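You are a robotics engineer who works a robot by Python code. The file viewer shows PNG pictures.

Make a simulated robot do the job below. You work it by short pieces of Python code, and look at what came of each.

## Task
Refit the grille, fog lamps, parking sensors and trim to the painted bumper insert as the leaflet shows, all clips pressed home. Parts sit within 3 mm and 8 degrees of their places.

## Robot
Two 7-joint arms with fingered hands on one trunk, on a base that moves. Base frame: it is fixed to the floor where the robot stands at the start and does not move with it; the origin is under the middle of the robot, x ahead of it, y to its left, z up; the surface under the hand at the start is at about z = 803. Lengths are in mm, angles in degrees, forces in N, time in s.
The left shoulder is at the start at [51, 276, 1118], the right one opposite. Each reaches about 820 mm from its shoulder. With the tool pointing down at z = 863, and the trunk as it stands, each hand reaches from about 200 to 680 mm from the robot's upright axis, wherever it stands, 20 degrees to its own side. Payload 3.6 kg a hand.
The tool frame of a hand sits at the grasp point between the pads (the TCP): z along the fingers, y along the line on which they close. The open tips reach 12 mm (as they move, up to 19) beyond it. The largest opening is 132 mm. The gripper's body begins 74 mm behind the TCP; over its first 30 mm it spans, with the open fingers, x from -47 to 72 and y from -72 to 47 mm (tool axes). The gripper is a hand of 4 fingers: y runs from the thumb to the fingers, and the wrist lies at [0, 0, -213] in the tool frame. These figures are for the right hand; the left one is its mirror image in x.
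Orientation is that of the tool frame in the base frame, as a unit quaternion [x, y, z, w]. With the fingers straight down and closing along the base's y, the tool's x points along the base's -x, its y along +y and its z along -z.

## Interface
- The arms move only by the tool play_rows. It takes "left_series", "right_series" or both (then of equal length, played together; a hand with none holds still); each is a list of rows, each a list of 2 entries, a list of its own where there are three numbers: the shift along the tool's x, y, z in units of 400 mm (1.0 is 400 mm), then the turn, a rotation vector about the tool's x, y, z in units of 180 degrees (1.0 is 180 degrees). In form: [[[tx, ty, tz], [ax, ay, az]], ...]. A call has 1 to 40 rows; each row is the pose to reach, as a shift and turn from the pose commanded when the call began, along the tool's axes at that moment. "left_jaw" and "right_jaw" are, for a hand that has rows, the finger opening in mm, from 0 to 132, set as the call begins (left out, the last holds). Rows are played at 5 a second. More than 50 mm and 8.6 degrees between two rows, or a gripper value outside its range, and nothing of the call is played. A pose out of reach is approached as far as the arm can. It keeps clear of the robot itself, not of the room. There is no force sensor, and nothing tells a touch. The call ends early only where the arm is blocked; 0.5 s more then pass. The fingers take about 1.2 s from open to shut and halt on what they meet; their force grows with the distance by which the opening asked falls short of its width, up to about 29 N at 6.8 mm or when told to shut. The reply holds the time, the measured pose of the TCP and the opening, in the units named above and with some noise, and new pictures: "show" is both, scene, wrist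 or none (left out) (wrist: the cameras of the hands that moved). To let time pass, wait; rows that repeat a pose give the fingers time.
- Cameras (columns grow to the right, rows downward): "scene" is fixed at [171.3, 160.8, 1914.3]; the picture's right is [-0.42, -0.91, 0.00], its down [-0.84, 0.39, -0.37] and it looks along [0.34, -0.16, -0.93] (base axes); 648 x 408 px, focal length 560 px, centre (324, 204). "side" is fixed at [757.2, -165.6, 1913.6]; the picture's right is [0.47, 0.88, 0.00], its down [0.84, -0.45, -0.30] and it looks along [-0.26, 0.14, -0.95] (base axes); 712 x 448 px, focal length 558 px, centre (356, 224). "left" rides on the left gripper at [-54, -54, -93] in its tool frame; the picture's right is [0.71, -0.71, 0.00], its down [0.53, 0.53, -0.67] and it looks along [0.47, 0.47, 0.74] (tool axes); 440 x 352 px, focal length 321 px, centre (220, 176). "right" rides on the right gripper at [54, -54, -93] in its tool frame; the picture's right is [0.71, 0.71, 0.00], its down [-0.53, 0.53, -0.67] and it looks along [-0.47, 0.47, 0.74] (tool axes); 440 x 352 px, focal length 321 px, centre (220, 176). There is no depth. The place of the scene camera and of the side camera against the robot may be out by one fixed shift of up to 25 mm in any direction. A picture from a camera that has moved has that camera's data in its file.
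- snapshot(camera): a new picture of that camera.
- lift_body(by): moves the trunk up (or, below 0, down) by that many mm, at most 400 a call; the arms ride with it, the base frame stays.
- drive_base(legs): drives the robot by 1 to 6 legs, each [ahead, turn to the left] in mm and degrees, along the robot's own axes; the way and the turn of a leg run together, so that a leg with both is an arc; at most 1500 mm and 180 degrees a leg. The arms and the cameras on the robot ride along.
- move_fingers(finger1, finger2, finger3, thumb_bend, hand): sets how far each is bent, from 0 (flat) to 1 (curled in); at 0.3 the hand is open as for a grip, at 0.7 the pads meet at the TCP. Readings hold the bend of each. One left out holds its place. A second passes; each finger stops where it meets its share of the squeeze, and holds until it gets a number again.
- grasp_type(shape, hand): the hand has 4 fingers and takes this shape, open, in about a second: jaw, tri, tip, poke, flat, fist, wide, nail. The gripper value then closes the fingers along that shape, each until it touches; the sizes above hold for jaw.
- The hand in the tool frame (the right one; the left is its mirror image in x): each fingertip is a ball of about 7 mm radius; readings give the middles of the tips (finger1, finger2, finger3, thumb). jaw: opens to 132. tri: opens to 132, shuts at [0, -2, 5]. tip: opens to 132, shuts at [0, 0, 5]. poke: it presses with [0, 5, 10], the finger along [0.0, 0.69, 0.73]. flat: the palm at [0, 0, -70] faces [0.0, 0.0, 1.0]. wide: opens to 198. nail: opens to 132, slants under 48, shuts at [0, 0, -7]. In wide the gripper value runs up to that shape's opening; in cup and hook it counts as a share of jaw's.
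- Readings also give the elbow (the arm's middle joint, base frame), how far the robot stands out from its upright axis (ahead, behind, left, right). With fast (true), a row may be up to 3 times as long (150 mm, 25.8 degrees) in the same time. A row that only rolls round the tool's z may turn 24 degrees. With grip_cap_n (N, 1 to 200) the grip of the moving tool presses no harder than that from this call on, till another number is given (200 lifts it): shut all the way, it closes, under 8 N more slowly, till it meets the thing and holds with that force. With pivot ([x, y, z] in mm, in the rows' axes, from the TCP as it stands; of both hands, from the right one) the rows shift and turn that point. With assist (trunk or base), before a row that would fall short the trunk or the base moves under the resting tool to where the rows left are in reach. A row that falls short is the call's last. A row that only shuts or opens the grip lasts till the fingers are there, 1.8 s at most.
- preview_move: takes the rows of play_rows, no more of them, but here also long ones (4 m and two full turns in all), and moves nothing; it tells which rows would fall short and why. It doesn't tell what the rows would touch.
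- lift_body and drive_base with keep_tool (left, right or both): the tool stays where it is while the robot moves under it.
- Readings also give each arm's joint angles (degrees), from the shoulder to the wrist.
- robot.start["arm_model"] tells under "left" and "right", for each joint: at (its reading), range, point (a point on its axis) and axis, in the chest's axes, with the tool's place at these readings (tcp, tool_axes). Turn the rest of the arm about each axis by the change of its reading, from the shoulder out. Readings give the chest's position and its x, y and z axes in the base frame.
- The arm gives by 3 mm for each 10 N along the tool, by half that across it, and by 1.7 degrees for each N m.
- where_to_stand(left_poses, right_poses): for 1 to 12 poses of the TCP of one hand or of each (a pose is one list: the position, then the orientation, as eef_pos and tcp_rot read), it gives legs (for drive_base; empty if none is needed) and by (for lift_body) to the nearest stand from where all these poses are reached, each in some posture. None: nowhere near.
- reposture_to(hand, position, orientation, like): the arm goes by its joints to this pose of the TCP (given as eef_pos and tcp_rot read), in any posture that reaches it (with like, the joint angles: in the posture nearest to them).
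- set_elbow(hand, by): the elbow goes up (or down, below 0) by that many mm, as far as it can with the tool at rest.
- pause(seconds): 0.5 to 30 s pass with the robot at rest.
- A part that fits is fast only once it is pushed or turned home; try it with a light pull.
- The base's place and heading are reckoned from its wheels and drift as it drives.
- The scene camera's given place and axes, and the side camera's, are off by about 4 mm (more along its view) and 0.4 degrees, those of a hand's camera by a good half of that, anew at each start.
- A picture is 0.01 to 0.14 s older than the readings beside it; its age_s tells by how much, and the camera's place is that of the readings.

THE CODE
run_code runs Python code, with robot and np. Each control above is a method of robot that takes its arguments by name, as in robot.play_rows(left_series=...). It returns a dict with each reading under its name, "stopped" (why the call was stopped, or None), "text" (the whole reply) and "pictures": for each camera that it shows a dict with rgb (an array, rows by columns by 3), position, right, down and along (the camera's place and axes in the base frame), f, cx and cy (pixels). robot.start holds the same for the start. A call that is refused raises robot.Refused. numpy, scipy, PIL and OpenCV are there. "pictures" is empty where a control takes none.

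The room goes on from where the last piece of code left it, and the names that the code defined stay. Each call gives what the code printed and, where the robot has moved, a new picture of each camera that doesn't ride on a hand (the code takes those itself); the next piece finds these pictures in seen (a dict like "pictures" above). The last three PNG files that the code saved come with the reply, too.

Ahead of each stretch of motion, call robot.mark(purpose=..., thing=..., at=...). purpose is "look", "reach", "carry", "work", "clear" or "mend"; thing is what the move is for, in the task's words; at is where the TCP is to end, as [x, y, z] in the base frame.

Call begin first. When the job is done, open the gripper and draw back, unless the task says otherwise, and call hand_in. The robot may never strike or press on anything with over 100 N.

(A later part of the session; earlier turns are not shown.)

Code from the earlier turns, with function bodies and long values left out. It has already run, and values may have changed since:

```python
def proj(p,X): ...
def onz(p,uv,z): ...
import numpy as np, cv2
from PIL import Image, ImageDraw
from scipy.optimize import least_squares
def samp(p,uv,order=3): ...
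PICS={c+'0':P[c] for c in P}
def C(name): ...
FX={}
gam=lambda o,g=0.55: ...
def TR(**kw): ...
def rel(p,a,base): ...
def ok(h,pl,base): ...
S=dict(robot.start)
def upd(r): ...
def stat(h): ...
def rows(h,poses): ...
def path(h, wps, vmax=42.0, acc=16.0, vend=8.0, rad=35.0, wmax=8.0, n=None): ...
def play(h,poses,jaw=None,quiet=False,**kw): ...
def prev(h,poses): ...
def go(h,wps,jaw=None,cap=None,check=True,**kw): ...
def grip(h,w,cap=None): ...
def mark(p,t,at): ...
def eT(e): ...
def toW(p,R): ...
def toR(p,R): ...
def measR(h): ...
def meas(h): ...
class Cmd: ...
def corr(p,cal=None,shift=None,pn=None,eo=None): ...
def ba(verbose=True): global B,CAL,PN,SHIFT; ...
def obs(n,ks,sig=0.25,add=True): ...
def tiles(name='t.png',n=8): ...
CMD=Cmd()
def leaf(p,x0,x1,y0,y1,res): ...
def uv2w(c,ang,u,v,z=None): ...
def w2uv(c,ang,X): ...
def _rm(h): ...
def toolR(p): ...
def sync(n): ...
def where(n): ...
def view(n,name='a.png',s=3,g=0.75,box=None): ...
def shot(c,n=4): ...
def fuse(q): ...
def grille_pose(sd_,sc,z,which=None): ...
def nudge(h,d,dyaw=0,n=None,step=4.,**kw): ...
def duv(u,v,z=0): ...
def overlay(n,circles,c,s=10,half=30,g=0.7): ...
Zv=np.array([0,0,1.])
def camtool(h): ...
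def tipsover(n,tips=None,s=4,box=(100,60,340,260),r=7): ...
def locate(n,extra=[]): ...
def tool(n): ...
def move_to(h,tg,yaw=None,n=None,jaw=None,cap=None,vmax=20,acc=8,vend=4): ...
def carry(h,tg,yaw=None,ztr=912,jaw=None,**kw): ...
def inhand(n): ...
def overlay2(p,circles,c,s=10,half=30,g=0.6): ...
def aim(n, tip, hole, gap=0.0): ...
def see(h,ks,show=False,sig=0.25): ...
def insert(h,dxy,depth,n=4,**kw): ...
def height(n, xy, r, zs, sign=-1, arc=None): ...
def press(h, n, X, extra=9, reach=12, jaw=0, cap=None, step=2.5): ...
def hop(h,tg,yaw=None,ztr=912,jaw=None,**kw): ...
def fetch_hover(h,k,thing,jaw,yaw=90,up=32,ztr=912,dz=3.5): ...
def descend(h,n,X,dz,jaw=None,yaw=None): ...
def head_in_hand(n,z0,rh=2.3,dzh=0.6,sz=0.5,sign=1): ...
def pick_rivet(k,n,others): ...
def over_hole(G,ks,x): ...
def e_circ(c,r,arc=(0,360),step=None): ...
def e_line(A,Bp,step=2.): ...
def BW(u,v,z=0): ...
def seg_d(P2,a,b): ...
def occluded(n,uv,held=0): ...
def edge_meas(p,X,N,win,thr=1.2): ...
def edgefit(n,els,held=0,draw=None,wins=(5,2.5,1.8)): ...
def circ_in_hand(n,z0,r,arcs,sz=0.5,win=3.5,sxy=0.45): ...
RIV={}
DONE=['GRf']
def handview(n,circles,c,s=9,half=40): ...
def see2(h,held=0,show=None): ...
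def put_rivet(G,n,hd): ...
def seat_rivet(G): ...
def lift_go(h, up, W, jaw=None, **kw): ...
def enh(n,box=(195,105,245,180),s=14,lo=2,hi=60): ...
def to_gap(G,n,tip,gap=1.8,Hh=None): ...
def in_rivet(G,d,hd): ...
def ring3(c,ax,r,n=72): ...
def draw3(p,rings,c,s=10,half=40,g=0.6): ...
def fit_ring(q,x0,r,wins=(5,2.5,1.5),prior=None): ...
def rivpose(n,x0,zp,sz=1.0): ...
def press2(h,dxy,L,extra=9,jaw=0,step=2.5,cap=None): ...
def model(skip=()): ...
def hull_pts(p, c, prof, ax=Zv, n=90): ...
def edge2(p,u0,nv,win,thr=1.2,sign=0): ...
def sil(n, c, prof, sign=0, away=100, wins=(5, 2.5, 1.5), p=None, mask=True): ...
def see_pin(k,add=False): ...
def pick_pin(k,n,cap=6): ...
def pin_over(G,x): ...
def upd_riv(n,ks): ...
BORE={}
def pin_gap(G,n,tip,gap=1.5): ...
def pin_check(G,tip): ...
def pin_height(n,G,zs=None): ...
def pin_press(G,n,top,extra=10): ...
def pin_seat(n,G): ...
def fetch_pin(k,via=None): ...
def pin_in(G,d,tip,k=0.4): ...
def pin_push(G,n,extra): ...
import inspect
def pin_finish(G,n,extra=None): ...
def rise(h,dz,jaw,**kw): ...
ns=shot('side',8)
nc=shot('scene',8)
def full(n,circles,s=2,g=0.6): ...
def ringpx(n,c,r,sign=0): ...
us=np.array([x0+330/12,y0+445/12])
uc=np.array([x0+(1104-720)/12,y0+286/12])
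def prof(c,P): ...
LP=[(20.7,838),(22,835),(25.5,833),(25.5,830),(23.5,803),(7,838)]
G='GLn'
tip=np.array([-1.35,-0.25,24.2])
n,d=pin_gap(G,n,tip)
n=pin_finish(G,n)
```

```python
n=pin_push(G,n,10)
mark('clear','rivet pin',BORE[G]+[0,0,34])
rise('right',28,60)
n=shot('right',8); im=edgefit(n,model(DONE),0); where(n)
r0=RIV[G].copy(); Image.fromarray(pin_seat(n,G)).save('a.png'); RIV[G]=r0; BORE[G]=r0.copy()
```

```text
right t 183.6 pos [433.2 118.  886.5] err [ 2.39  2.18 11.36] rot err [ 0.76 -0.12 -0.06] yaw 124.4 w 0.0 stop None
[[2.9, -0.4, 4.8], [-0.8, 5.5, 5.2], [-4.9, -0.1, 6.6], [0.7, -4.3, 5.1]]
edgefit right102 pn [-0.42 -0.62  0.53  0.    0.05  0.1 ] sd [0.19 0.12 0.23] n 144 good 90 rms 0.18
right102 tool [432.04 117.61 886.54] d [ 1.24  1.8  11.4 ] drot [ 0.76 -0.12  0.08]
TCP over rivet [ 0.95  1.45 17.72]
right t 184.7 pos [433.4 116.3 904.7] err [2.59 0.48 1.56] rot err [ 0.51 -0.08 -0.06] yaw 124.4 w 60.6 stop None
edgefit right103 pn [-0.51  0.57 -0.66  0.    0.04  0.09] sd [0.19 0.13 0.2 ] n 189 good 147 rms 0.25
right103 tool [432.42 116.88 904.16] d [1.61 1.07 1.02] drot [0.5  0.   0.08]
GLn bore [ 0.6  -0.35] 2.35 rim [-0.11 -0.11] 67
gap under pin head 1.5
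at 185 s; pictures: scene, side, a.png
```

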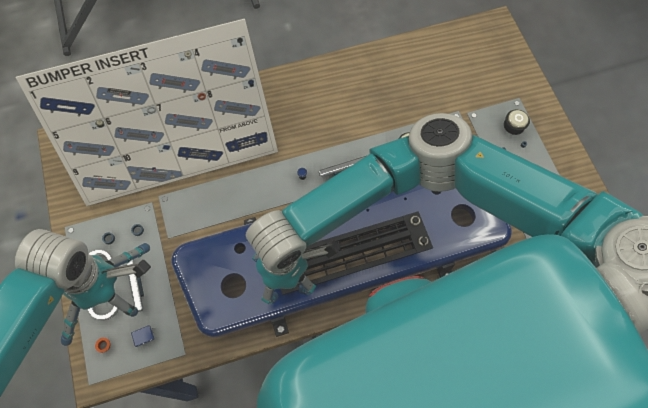

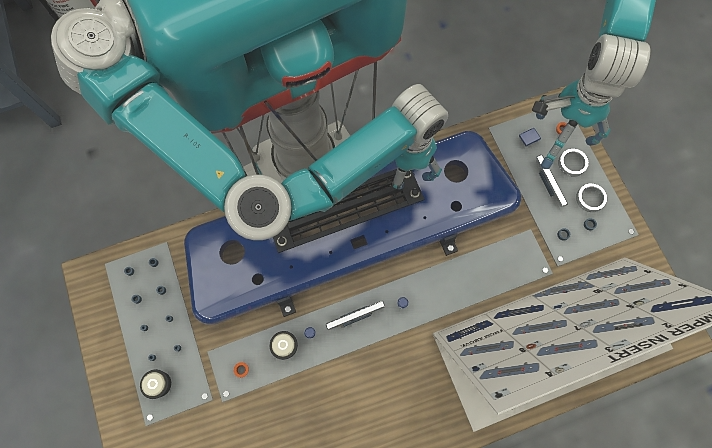

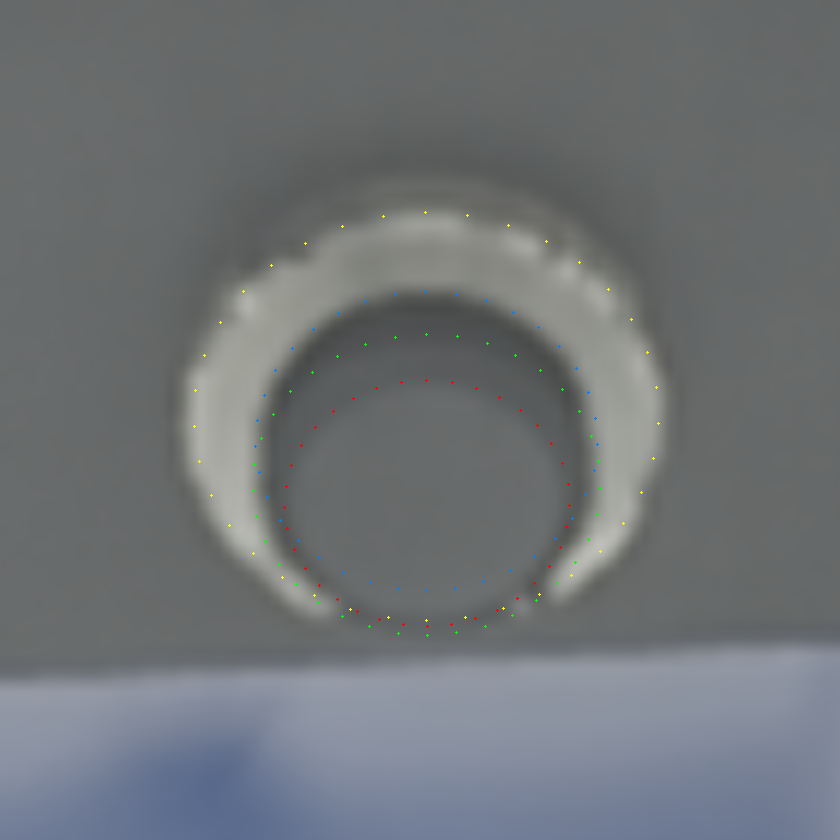

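```python
def tryp(h,W,**kw):
    ps=path(h,W,**{**dict(rad=40,acc=16,vend=6),**kw}); t=prev(h,ps); return t
HL=FX['lampL']; HR=FX['lampR']
for yaw in (100,124.5,150):
    print(yaw,tryp('right',[([HL[0],HL[1],925],yaw),([HL[0],HL[1],862],yaw)])[:420])
print([k for k in PICS if not k.startswith('right')])
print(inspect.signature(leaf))
```

```text
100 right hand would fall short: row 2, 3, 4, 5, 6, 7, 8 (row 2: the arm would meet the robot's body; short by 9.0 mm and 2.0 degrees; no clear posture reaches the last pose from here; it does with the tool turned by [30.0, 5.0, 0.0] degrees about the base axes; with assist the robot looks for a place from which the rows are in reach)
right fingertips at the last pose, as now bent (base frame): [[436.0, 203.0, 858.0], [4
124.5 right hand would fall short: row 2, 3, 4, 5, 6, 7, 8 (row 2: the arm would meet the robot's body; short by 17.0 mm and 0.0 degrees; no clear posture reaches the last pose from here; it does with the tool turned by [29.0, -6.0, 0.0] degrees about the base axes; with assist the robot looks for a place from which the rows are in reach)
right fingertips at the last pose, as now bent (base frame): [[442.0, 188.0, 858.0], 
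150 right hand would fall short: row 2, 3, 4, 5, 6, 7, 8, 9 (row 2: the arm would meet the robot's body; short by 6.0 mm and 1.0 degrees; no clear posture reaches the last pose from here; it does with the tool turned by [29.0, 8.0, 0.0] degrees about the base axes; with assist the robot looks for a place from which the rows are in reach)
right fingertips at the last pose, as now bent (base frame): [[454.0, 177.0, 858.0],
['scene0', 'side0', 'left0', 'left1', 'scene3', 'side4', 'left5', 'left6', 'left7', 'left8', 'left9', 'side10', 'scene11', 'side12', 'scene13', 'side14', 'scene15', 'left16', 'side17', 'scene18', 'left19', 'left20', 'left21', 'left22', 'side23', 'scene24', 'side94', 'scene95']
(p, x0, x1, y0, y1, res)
at 185 s; pictures: scene, side
```

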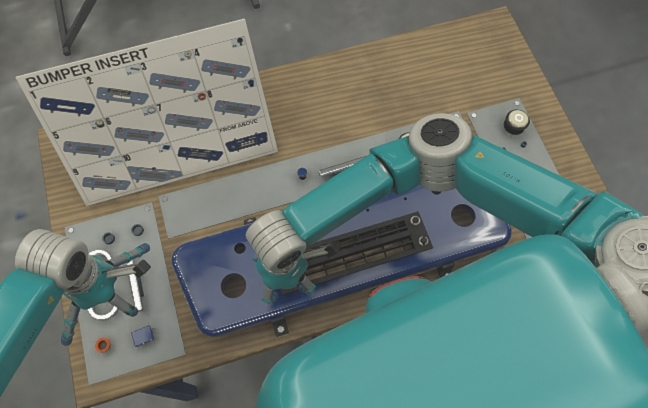

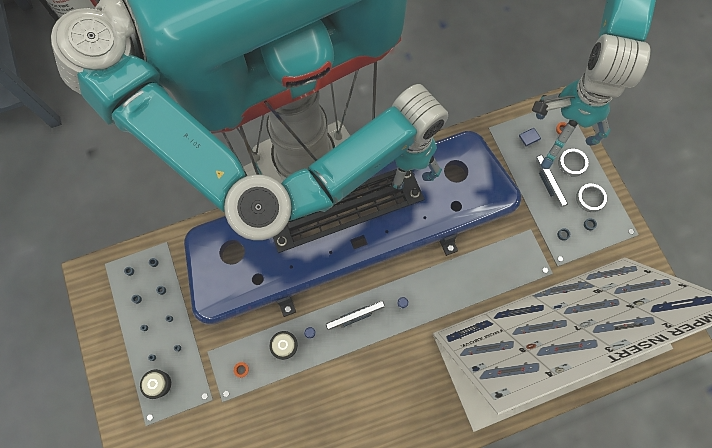

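```python
p=C('side94')
Image.fromarray(gam(cv2.resize(np.clip(p['rgb'][0:240,180:440],0,255).astype(np.uint8),None,fx=5,fy=5,interpolation=cv2.INTER_CUBIC),0.6)).save('a.png')
p=C('side0')
Image.fromarray(gam(cv2.resize(np.clip(p['rgb'][0:240,180:440],0,255).astype(np.uint8),None,fx=5,fy=5,interpolation=cv2.INTER_CUBIC),0.6)).save('b.png')
```

```text
at 185 s; pictures: a.png, b.png
```

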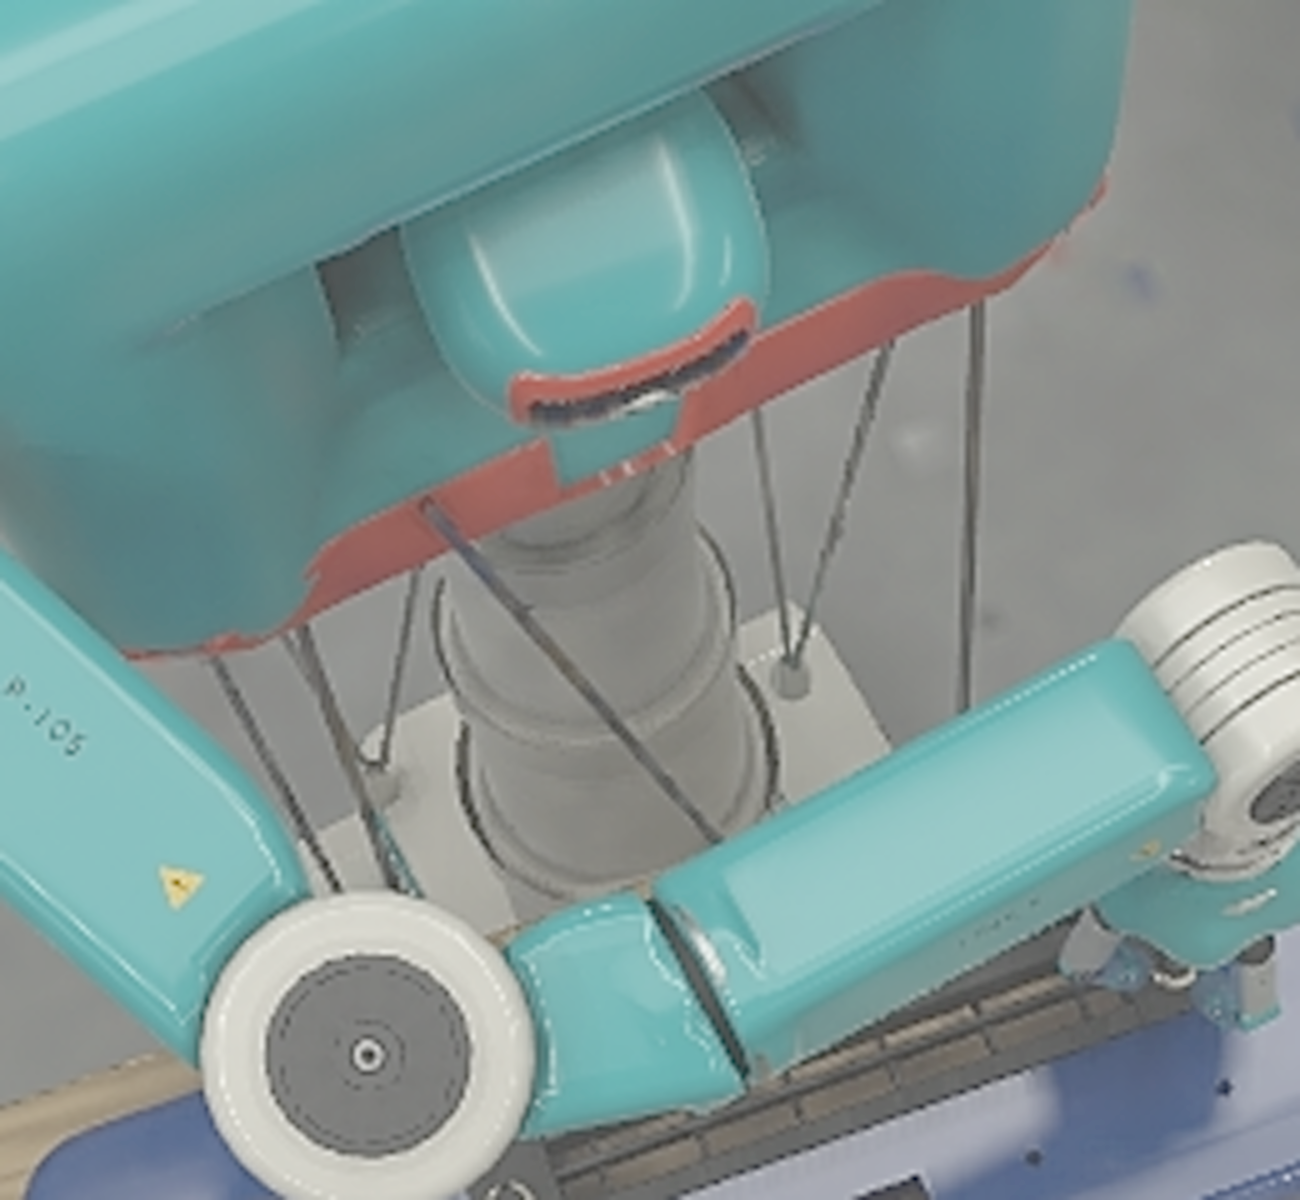

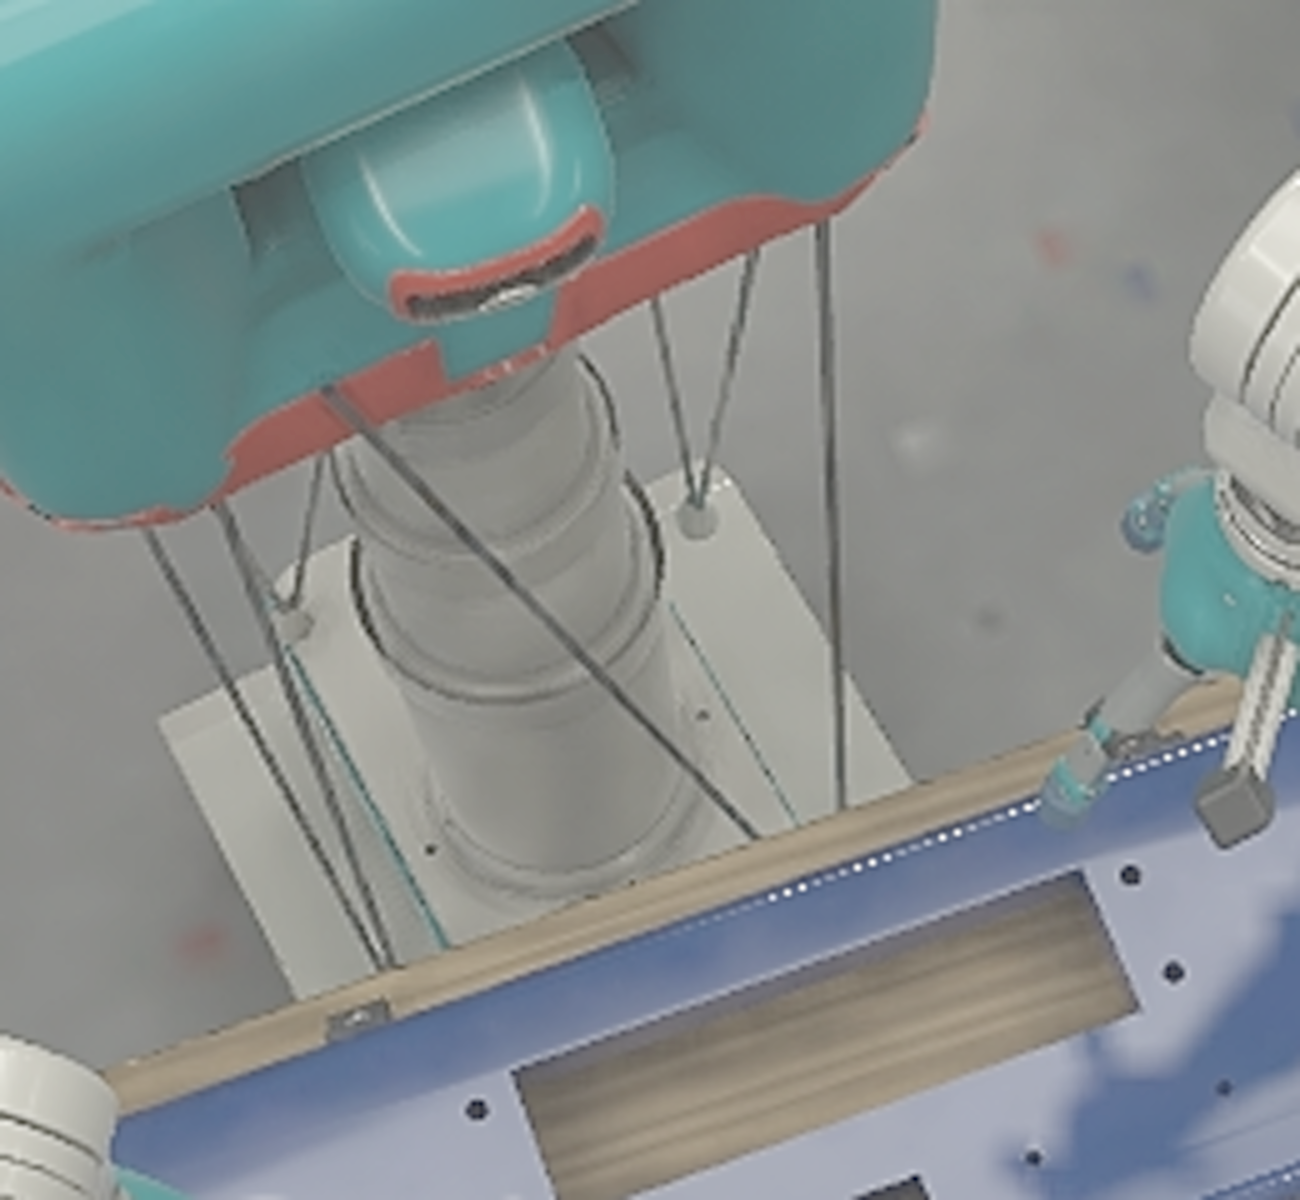

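```python
def ray(p,uv):
    d=p['along']+p['right']*(uv[0]-p['cx'])/p['f']+p['down']*(uv[1]-p['cy'])/p['f']; return p['position'],d/np.linalg.norm(d)
def tri2(r1,r2):
    A=np.zeros((3,3));b=np.zeros(3)
    for o,d in(r1,r2):
        M=np.eye(3)-np.outer(d,d); A+=M; b+=M@o
    return np.linalg.solve(A,b)
px=lambda a:np.array([180+a[0]/5,a[1]/5])
p0,p1=C('side0'),C('side94')
def st(a,b,sh):
    o,d=ray(p1,px(b)); return tri2(ray(p0,px(a)),(o-sh,d))
print('rear anchors',st((290,608),(377,770),np.array([135,0,0])),st((698,505),(790,665),np.array([135,0,0])))
print('top front', st((325,388),(425,503),np.array([135,0,110])), 'rim corners',st((835,215),(1005,292),np.array([135,0,110])),st((230,465),(312,577),np.array([135,0,110])))
za=st((290,608),(377,770),np.array([135,0,0]))[2]
print('front anchors',onz(p0,px((412,1025)),za),onz(p0,px((847,932)),za))
for hd in (10,15,20,25,30):
    for bx in (0,-25):
        print(hd,bx,ok('right',[([HL[0],HL[1],925],124.5),([HL[0],HL[1],862],124.5)],(bx,0,hd)),ok('right',[([610,-250,835],90),([610,-250,925],90)],(bx,0,hd)),'| L->R', ok('left',[([HR[0],HR[1],910],-35),([HR[0],HR[1],862],-35)],(bx,0,-hd)))
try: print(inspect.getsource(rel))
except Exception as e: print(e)
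```

```text
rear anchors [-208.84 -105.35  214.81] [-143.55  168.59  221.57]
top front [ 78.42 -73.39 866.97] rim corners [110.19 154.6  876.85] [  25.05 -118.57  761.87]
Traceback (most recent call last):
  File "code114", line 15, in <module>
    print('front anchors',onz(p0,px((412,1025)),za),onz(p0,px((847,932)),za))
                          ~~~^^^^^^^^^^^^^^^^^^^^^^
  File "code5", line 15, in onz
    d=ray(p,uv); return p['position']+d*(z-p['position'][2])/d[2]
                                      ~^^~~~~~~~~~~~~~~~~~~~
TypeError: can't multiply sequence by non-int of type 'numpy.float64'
at 185 s; pictures: none, as the robot has not moved
```

```python
ray_od=ray
def ray(p,uv):
    uv=np.asarray(uv,float); d=p['along']+p['right']*(uv[0]-p['cx'])/p['f']+p['down']*(uv[1]-p['cy'])/p['f']; return d/np.linalg.norm(d)
print(TR(**{ns:us,nc:uc}))
print('front anchors',onz(p0,px((412,1025)),za),onz(p0,px((847,932)),za))
for hd in (10,15,20,25,30):
    for bx in (0,-25):
        print(hd,bx,ok('right',[([HL[0],HL[1],925],124.5),([HL[0],HL[1],862],124.5)],(bx,0,hd)),ok('right',[([610,-250,835],90),([610,-250,925],90)],(bx,0,hd)),'| L->R', ok('left',[([HR[0],HR[1],910],-35),([HR[0],HR[1],862],-35)],(bx,0,-hd)))
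print(rel([500,0,900],90,(0,0,0)),rel([500,0,900],90,(135,0,0)),rel([500,0,900],90,(0,0,20)))
```

```text
(array([ 559.82, -491.17,  838.49]), [[0.1, 0.0], [0.1, -0.0]])
front anchors [  97.56 -161.34  214.81] [174.02 113.14 214.81]
10 0 - ok | L->R -
10 -25 - ok | L->R -
15 0 - ok | L->R -
15 -25 - ok | L->R -
20 0 ok ok | L->R -
20 -25 z-100 ok | L->R -
25 0 ok ok | L->R -
25 -25 ok ok | L->R -
30 0 ok ok | L->R -
30 -25 ok ok | L->R -
([np.float64(500.0), np.float64(0.0), 900], 90) ([np.float64(365.0), np.float64(0.0), 900], 90) ([np.float64(469.8463103929542), np.float64(-171.01007166283435), 900], 70)
at 185 s; pictures: scene, side
```

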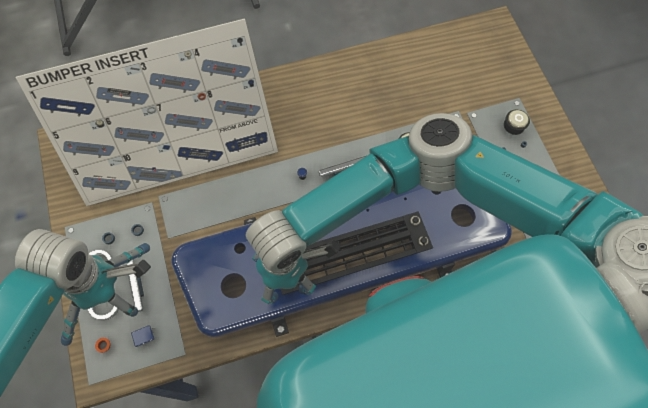

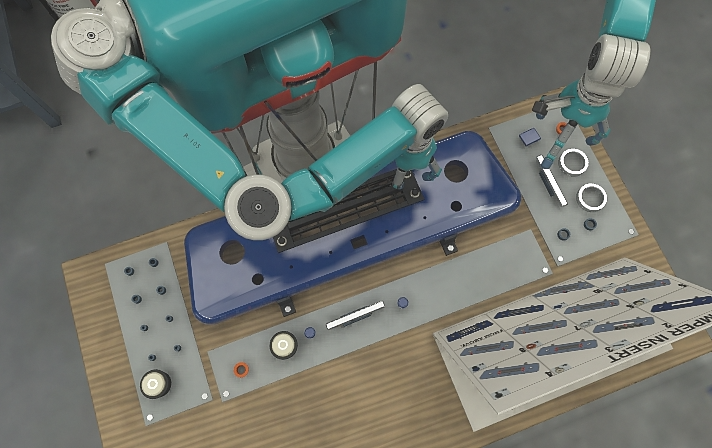

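```python
X=FX['lamp2']; mark('reach','fog lamp',[X[0],X[1],832.5]); p0=CMD['right'][0]
W=[([p0[0]+10,p0[1]-25,915],None),([X[0],X[1],905],90),([X[0],X[1],866],90)]
lift_go('right',[5],W,jaw=66,rad=45); print(S['right_fingertips'])
n=shot('right',8); Image.fromarray(full(n,prof(X,LP),s=4)[200:1100,400:1400]).save('a.png')
print(tryp('right',[([X[0],X[1],912],90),([HR[0],HR[1],912],90),([HR[0],HR[1],862],90)])[:300])
```

```text
right t 189.4 pos [ 560.7 -491.7  865.2] err [ 0.9 -0.5 -0.8] rot err [ 0.46 -0.   -0.23] yaw 89.8 w 65.2 stop None
[[38.8, -0.5, 5.3], [0.5, 39.1, 5.6], [-38.6, 0.3, 4.9], [-0.3, -39.5, 4.4]]
every row is in reach
right fingertips at the last pose, as now bent (base frame): [[371.0, -257.0, 857.0], [410.0, -218.0, 856.0], [449.0, -257.0, 857.0], [410.0, -296.0, 857.0]]
at 189 s; pictures: scene, side, a.png
```

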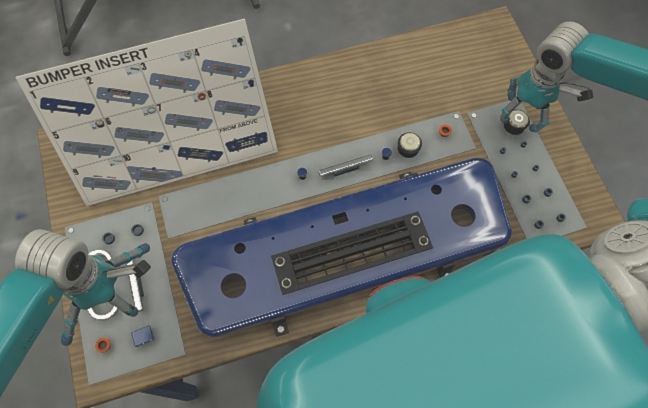

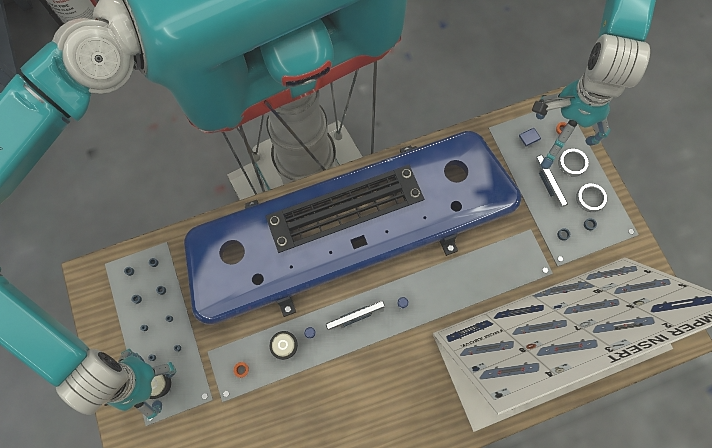

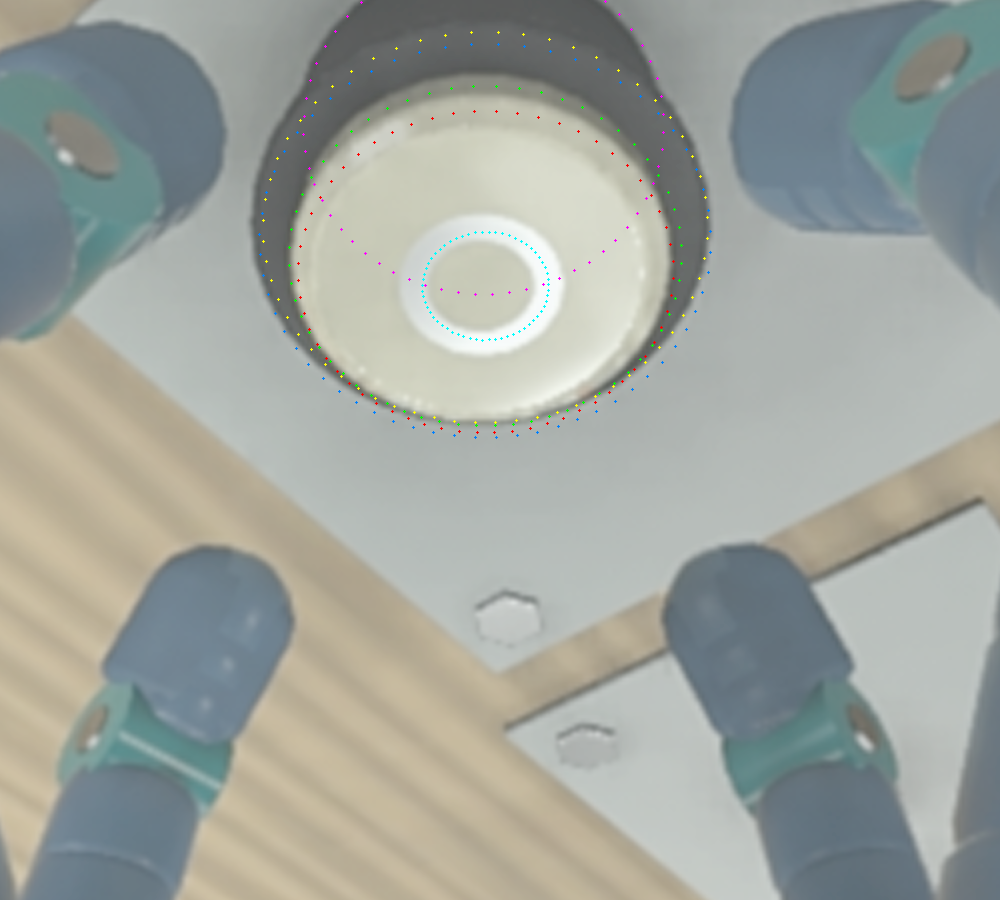

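```python
def fitc(p,c,r,arcs=((0,360),),free='xyr',wins=(5,2.5,1.5),sign=0,n=None,step=4,thr=1.2):
    # fits a level circle; free: any of x,y,z,r
    th=np.radians(np.concatenate([np.arange(a,b,step) for a,b in arcs])); N=np.stack([np.cos(th),np.sin(th),0*th],1)
    v=np.array([c[0],c[1],c[2],r],float); idx=['xyzr'.index(k) for k in free]
    for w in wins:
        X=v[:3]+v[3]*N; u0=proj(p,X); tn=proj(p,X+0.1*np.cross(Zv,N))-u0; nv=np.stack([tn[:,1],-tn[:,0]],1); nv/=np.linalg.norm(nv,axis=1)[:,None]
        nv*=np.sign(np.sum(nv*(proj(p,X+0.1*N)-u0),1))[:,None]
        U,ok_=edge2(p,u0,nv,w,thr=thr,sign=sign)
        if n is not None: ok_&=~occluded(n,u0)
        def f(y):
            u=v.copy(); u[idx]=y; return np.sum((proj(p,u[:3]+u[3]*N[ok_])-U[ok_])*nv[ok_],1)
        s=least_squares(f,v[idx],loss='cauchy',f_scale=w/5); v[idx]=s.x
    return v,int(ok_.sum()),round(float(np.median(np.abs(s.fun))),2)
p=C(n); a0=225
ro=fitc(p,X+[0,0,0],9,sign=-1); ri=fitc(p,X,6,sign=1); print(ro,ri)
c=0.5*(ro[0][:3]+ri[0][:3])
near=lambda w:((a0-w,a0+w),)
print('lens top',fitc(p,[c[0],c[1],838],18.8,near(80),'zr',(3,2,1.5)))
print('lens shoulder',fitc(p,[c[0],c[1],835.3],21.5,near(60),'zr',(3,2,1.5),-1))
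print('lens shoulder far',fitc(p,[c[0],c[1],835.3],21.5,((a0+100,a0+260),),'zr',(3,2,1.5),-1))
print('lens base',fitc(p,[c[0],c[1],831.5],21.5,near(70),'zr',(3,2,1.5),-1))
print('flange far',fitc(p,[c[0],c[1],830.5],26,((a0+90,a0+270),),'zr',(3,2,1.5),1))
print('flange near',fitc(p,[c[0],c[1],829],26,near(85),'zr',(3,2,1.5),0,thr=0.5))
print('base',fitc(p,[c[0],c[1],803],23,near(70),'zr',(4,2,1.5),1))
im=overlay2(p,[],c-[0,0,10],7,70,0.45); Image.fromarray(im).save('a.png')
```

```text
(array([ 560.03, -491.66,  838.2 ,    9.03]), 90, 0.1) (array([ 560.05, -491.73,  838.2 ,    5.91]), 90, 0.09)
lens top (array([ 560.04, -491.7 ,  836.89,   18.35]), 39, 0.43)
lens shoulder (array([ 560.04, -491.7 ,  835.62,   21.06]), 30, 0.09)
lens shoulder far (array([ 560.04, -491.7 ,  835.1 ,   21.32]), 40, 0.15)
lens base (array([ 560.04, -491.7 ,  829.52,   20.61]), 30, 0.17)
flange far (array([ 560.04, -491.7 ,  830.16,   26.08]), 45, 0.19)
flange near (array([ 560.04, -491.7 ,  830.26,   26.36]), 42, 0.27)
base (array([ 560.04, -491.7 ,  804.99,   23.83]), 35, 0.1)
at 189 s; pictures: a.png
```

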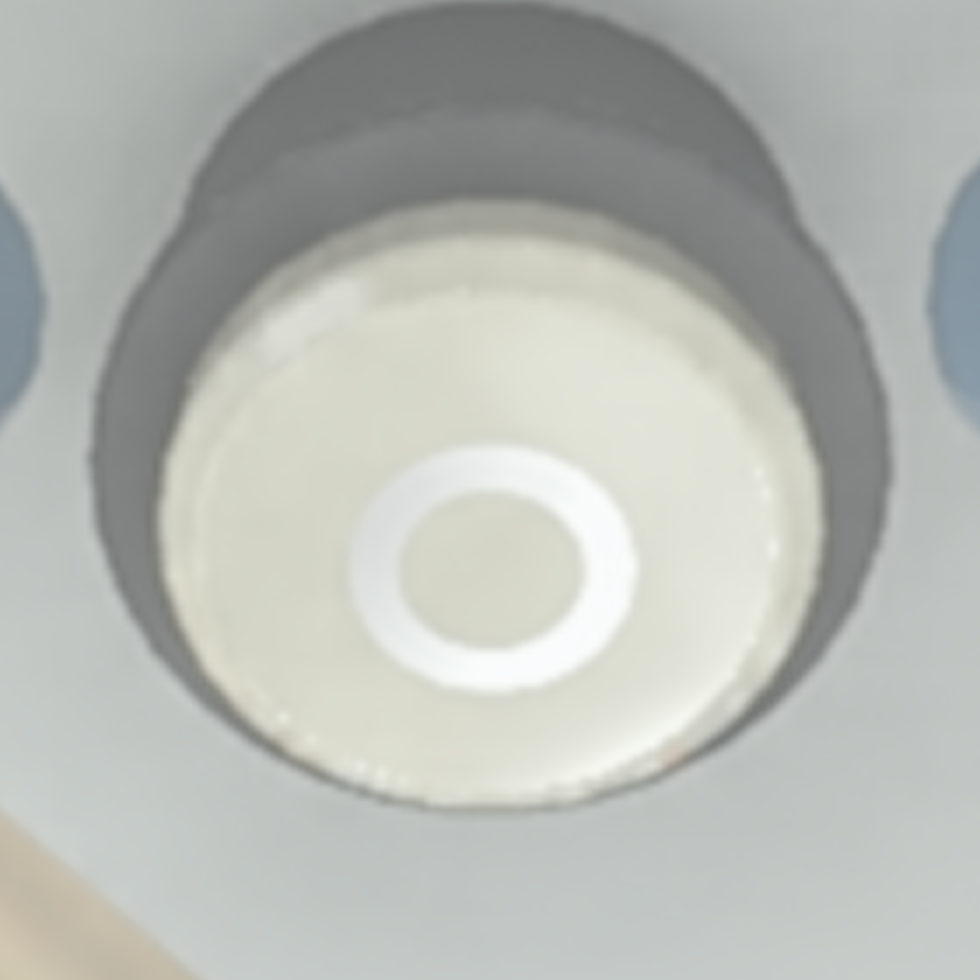

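```python
LAMP=[(9,0),(21,2.8),(21,7.9),(26,7.9),(26,10.2),(24,33.2),(22.2,35.2)]   # radius, depth under the top
def lamp_in_tool(n,z0,show=True):
    # axis of the lamp from its centre ring; its distance from the radii of ring and lens
    q=inhand(n); c=np.array(z0,float)
    for it in range(2):
        ro=fitc(q,c,9,sign=-1,free='xy',wins=(6,2.5,1.5)); ri=fitc(q,ro[0][:3],5.95,sign=1,free='xy',wins=(2.5,1.5)); c=0.5*(ro[0][:3]+ri[0][:3])
    return c,ro,ri
t,R=tool(n); xt=R.T@(c-t); print('lamp in tool',xt)
d=R@xt
insert('right',d[:2],xt[2]+6.2,n=5); 
n=shot('right',8); t,R=where(n); xt=R.T@(c-t); print(xt, S['right_fingertips'])
Image.fromarray(handview(n,[(xt+d_*Zv,r_) for r_,d_ in LAMP],xt+10*Zv,5,90)).save('a.png')
```

```text
lamp in tool [ 0.43 -0.17 27.16]
right t 190.7 pos [ 560.  -491.1  831.2] err [ 0.66  0.08 -1.44] rot err [ 0.57 -0.   -0.11] yaw 89.9 w 65.2 stop None
right105 tool [ 559.9  -490.89  831.16] d [ 0.56  0.3  -1.47] drot [ 0.52  0.07 -0.12]
[-0.13 -0.75 -7.04] [[38.8, -0.5, 5.3], [0.5, 39.1, 5.6], [-38.6, 0.3, 4.9], [-0.3, -39.5, 4.4]]
at 191 s; pictures: scene, side, a.png
```

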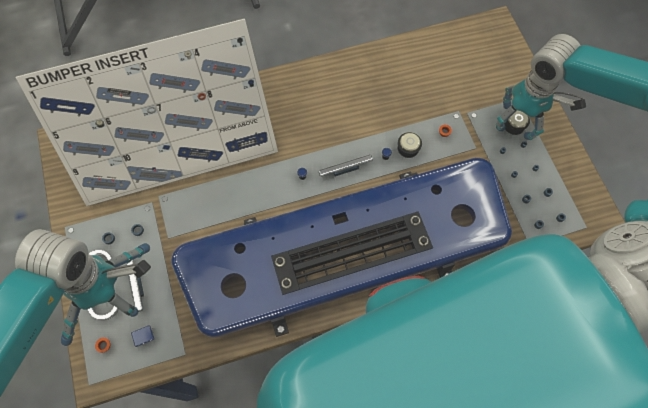

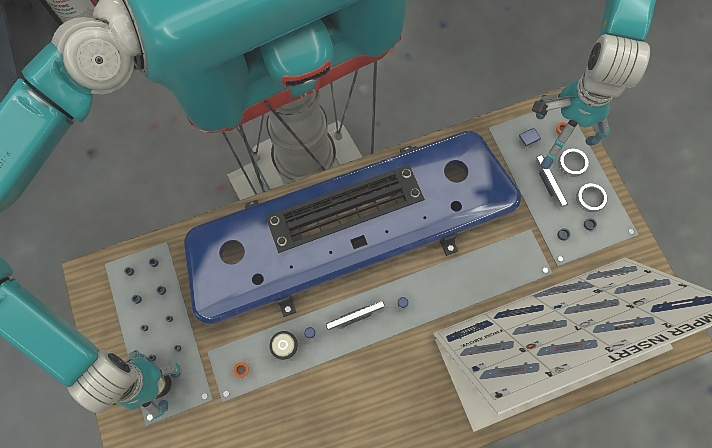

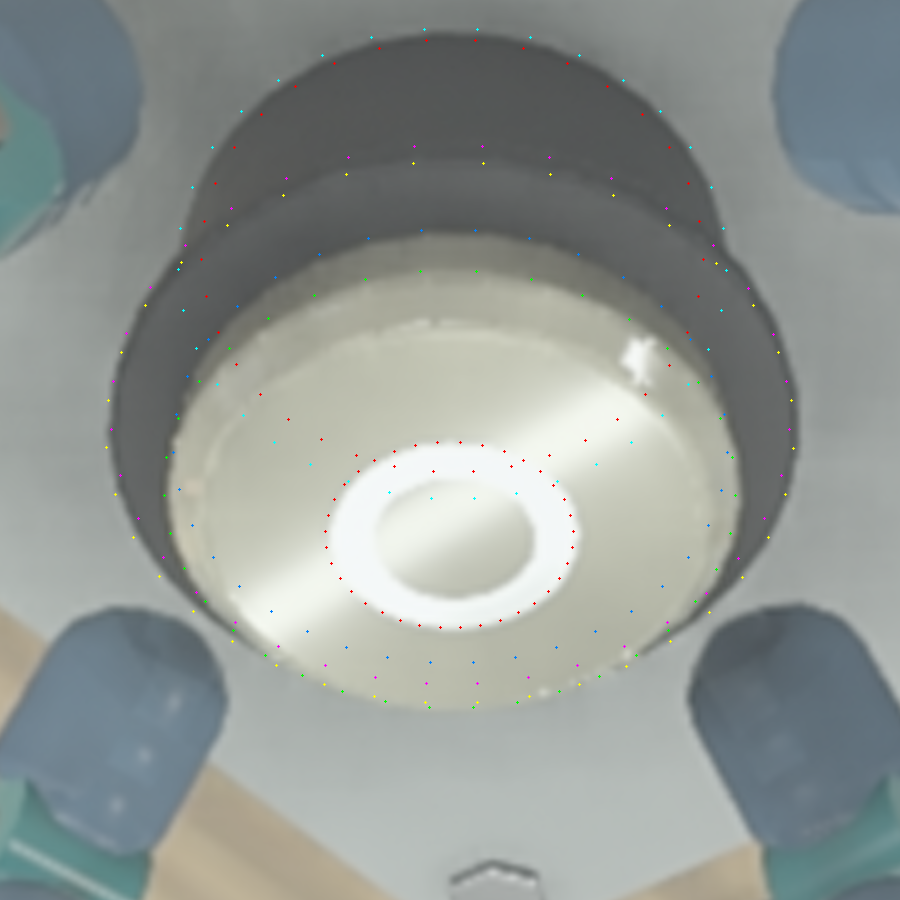

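```python
grip('right',0,cap=8); print(S['right_fingertips'])
n0=shot('right',6)
p0=CMD['right'][0]; mark('carry','fog lamp',[HR[0],HR[1],871])
W=[([p0[0],p0[1],912],90),([HR[0],HR[1],912],90),([HR[0],HR[1],898],90)]
lift_go('right',[5,16],W,rad=30); print(S['right_fingertips'])
n=shot('right',10)
c0,ro,ri=lamp_in_tool(n0,xt); c1,ro,ri=lamp_in_tool(n,xt); print(c0,c1,ro,ri)
Image.fromarray(np.hstack([handview(m,[(cc+d_*Zv,r_) for r_,d_ in LAMP],xt+12*Zv,5,95) for m,cc in((n0,c0),(n,c1))])).save('a.png'); view(n,'b.png',2,0.6)
```

```text
right t 192.2 pos [ 560.  -491.4  831.3] err [ 0.66 -0.22 -1.34] rot err [ 0.46 -0.   -0.23] yaw 89.8 w 45.6 stop None
[[28.1, 0.9, 3.1], [0.0, 28.3, 5.1], [-28.1, -0.9, 5.2], [0.0, -28.3, 5.2]]
right t 195.5 pos [ 408.  -256.7  898. ] err [-1.67  0.73  0.  ] rot err [ 0.57 -0.   -0.23] yaw 89.8 w 45.7 stop None
[[28.1, 0.9, 3.1], [0.0, 28.3, 5.1], [-28.1, -0.9, 5.2], [-0.3, -28.5, 4.2]]
[-3.78  2.4  -7.04] [-3.25  3.49 -7.04] (array([-2.85,  3.69, -7.04,  9.  ]), 61, 0.23) (array([-3.64,  3.3 , -7.04,  5.95]), 90, 0.34)
at 195 s; pictures: scene, side, a.png, b.png
```

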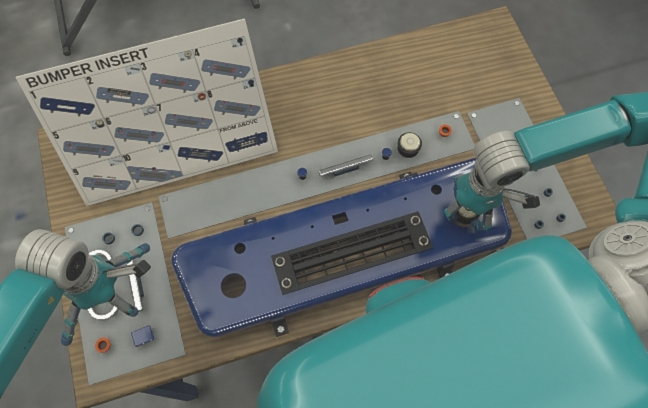

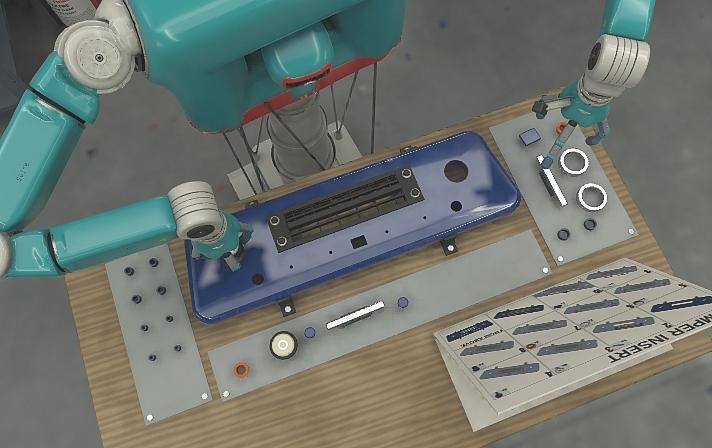

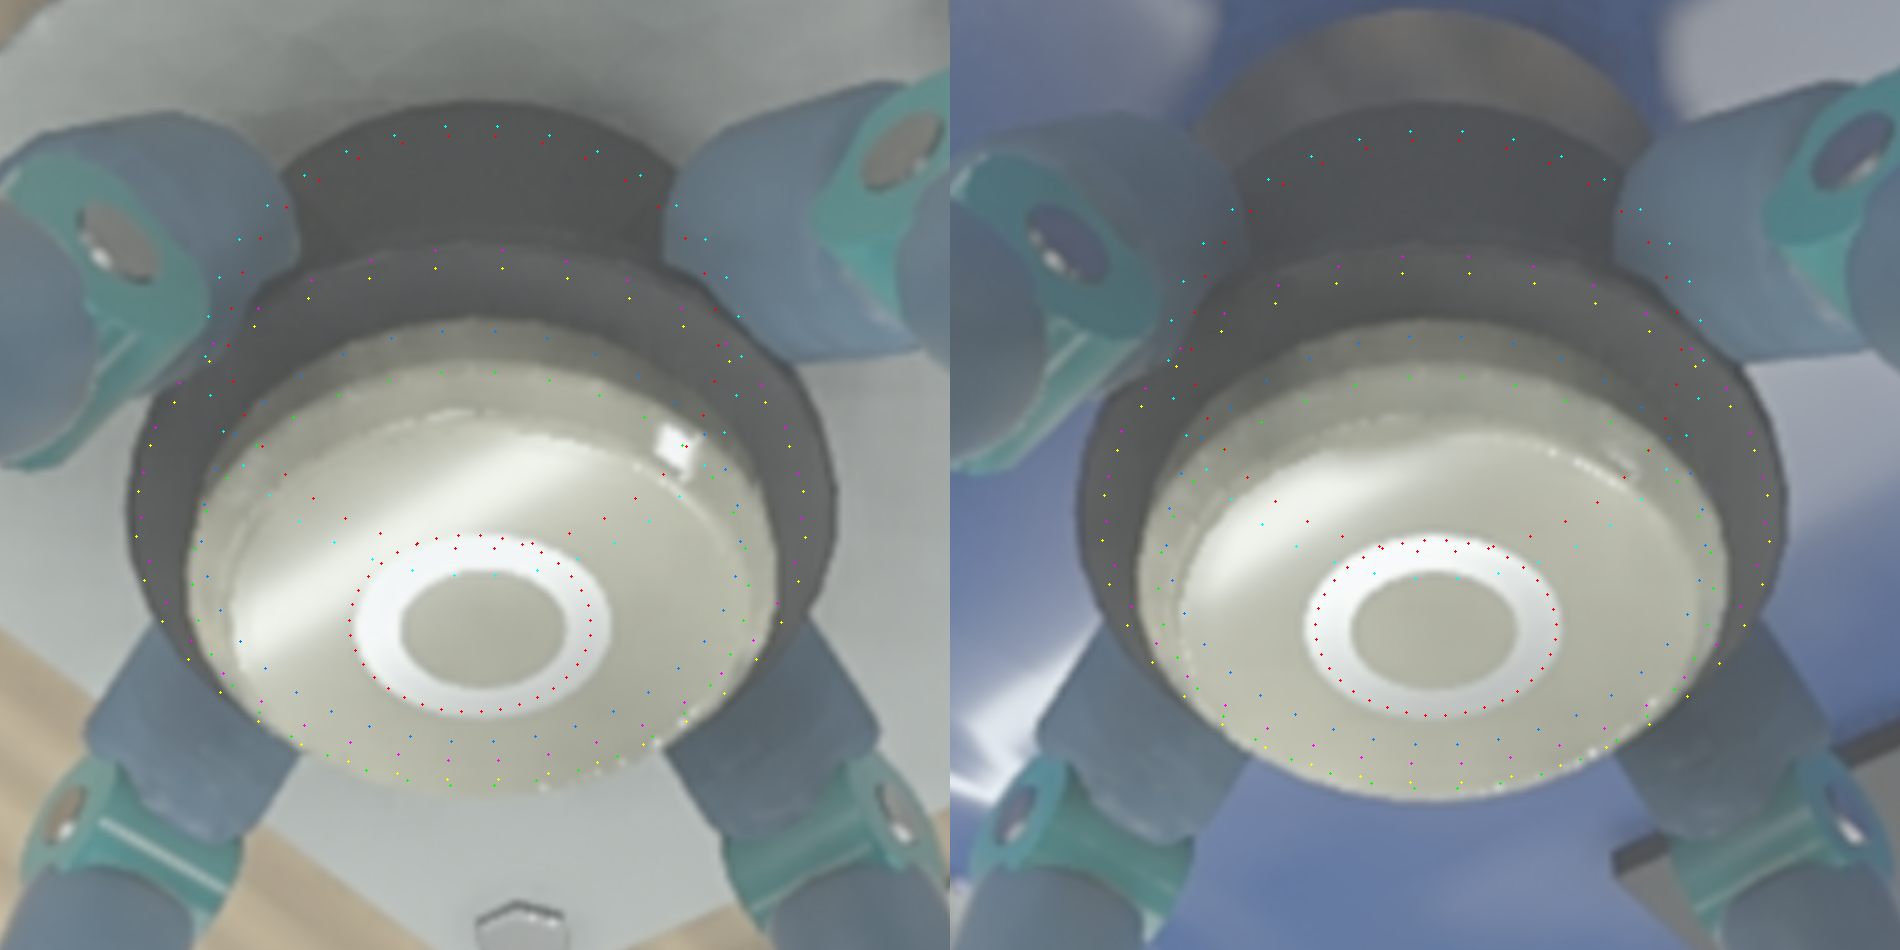

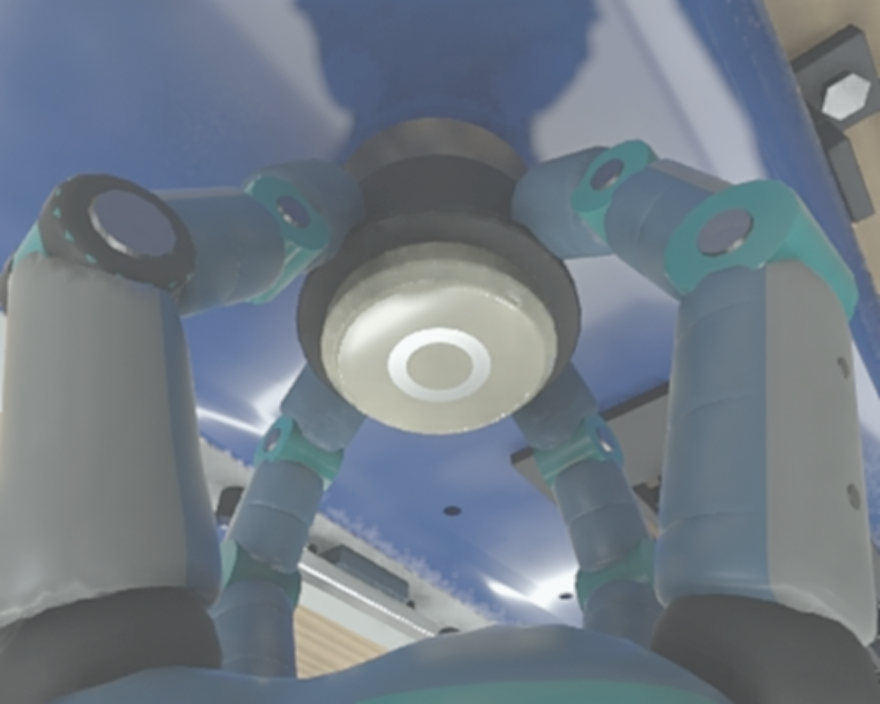

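```python
def axes_of(y):
    a=np.array([y[3],y[4],1.]); a/=np.linalg.norm(a); e1=np.cross([0,1,0],a); e1/=np.linalg.norm(e1); return e1,np.cross(a,e1),a
def part_pts(y,r,d,th):
    e1,e2,a=axes_of(y); N=np.outer(np.cos(th),e1)+np.outer(np.sin(th),e2); T=-np.outer(np.sin(th),e1)+np.outer(np.cos(th),e2)
    return y[:3]+d*a+r*N,N,T
def fit_part(n,y0,circs,wins=(6,3,1.8,1.5),tiltsd=0.05,zsd=10,show=None,s=5,half=95,mask=False,q=None,xysd=20):
    # pose of a round part in the tool frame; arcs in degrees from the side that faces the camera
    q=q or inhand(n); y=np.array(list(y0)+[0,0][:5-len(y0)],float); yp=y.copy(); v=q['position']-y[:3]; a0=np.degrees(np.arctan2(v[1],v[0]))
    for w in wins:
        M=[]
        for r,d,arcs,sg in circs:
            th=np.radians(a0+np.concatenate([np.arange(a,b,min(6,np.degrees(1.2/r)) if r>8 else 9) for a,b in arcs]))
            X,N,T=part_pts(y,r,d,th); u0=proj(q,X); tn=proj(q,X+0.1*T)-u0; nv=np.stack([tn[:,1],-tn[:,0]],1); nv/=np.linalg.norm(nv,axis=1)[:,None]
            nv*=np.sign(np.sum(nv*(proj(q,X+0.1*N)-u0),1))[:,None]
            U,ok_=edge2(q,u0,nv,w,sign=sg)
            if mask: ok_&=~occluded(n,u0)
            M.append((r,d,th[ok_],U[ok_],nv[ok_]))
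        def res(z): return [np.sum((proj(q,part_pts(z,r,d,th)[0])-U)*nv,1) if len(th) else np.zeros(0) for r,d,th,U,nv in M]
        def f(z):
            r_=np.concatenate(res(z)); r_=r_/np.sqrt(1+(r_/(w/4))**2)/0.6
            return np.r_[r_,(z[3:]-yp[3:])/tiltsd,(z[2]-yp[2])/zsd,(z[:2]-yp[:2])/xysd]
        sol=least_squares(f,y); y=sol.x
    sd=np.sqrt(np.diag(np.linalg.inv(sol.jac.T@sol.jac)))
    print('part',y[:3].round(2),'tilt',np.degrees(y[3:]).round(1),'sd',sd[:3].round(2),np.degrees(sd[3:]).round(1),'res',[(len(r_),round(float(np.median(r_)),2)) for r_ in res(y) if len(r_)])
    u=proj(q,y[:3]+np.mean([c_[1] for c_ in circs])*Zv); x0,y0_=int(u[0]-half),int(u[1]-half)
    xs=(np.arange(2*half*s)+0.5)/s; UV=np.stack(np.meshgrid(x0+xs,y0_+xs),-1); im=np.ascontiguousarray(gam(np.clip(samp(q,UV),0,255),0.6))
    for (r,d,th,U,nv),r_ in zip(M,res(y)):
        if len(th):
            for a,e in zip((proj(q,part_pts(y,r,d,th)[0])-[x0,y0_])*s,r_): cv2.circle(im,(int(a[0]),int(a[1])),1,(0,255,0) if abs(e)<0.5 else (255,0,0),-1)
    return y,im
LC=[(9,0,((0,360),),-1),(5.95,0,((0,360),),1),(21.1,2.8,((-50,50),(100,260)),-1),(21,7.9,((-65,65),),-1),(26.1,8.2,((68,112),(248,292)),1),(23.8,33.2,((-40,40),),1)]
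y,im=fit_part('right105',[-0.13,-0.75,-7.04],LC)
y,im1=fit_part(n,[0,0,-13],LC)
Image.fromarray(np.hstack([im,im1])).save('a.png')
```

```text
part [-0.32 -0.11 -6.6 ] tilt [ 0.2 -0.5] sd [0.06 0.06 0.1 ] [0.1 0.2] res [(60, -0.12), (40, 0.11), (75, -0.0), (39, 0.19), (34, -0.3), (28, -0.01)]
part [ -0.25   0.34 -11.82] tilt [ 0.3 -1.6] sd [0.06 0.06 0.1 ] [0.2 0.2] res [(60, -0.11), (40, 0.09), (81, -0.1), (35, 0.2), (32, -0.44), (28, 0.0)]
at 195 s; pictures: a.png
```

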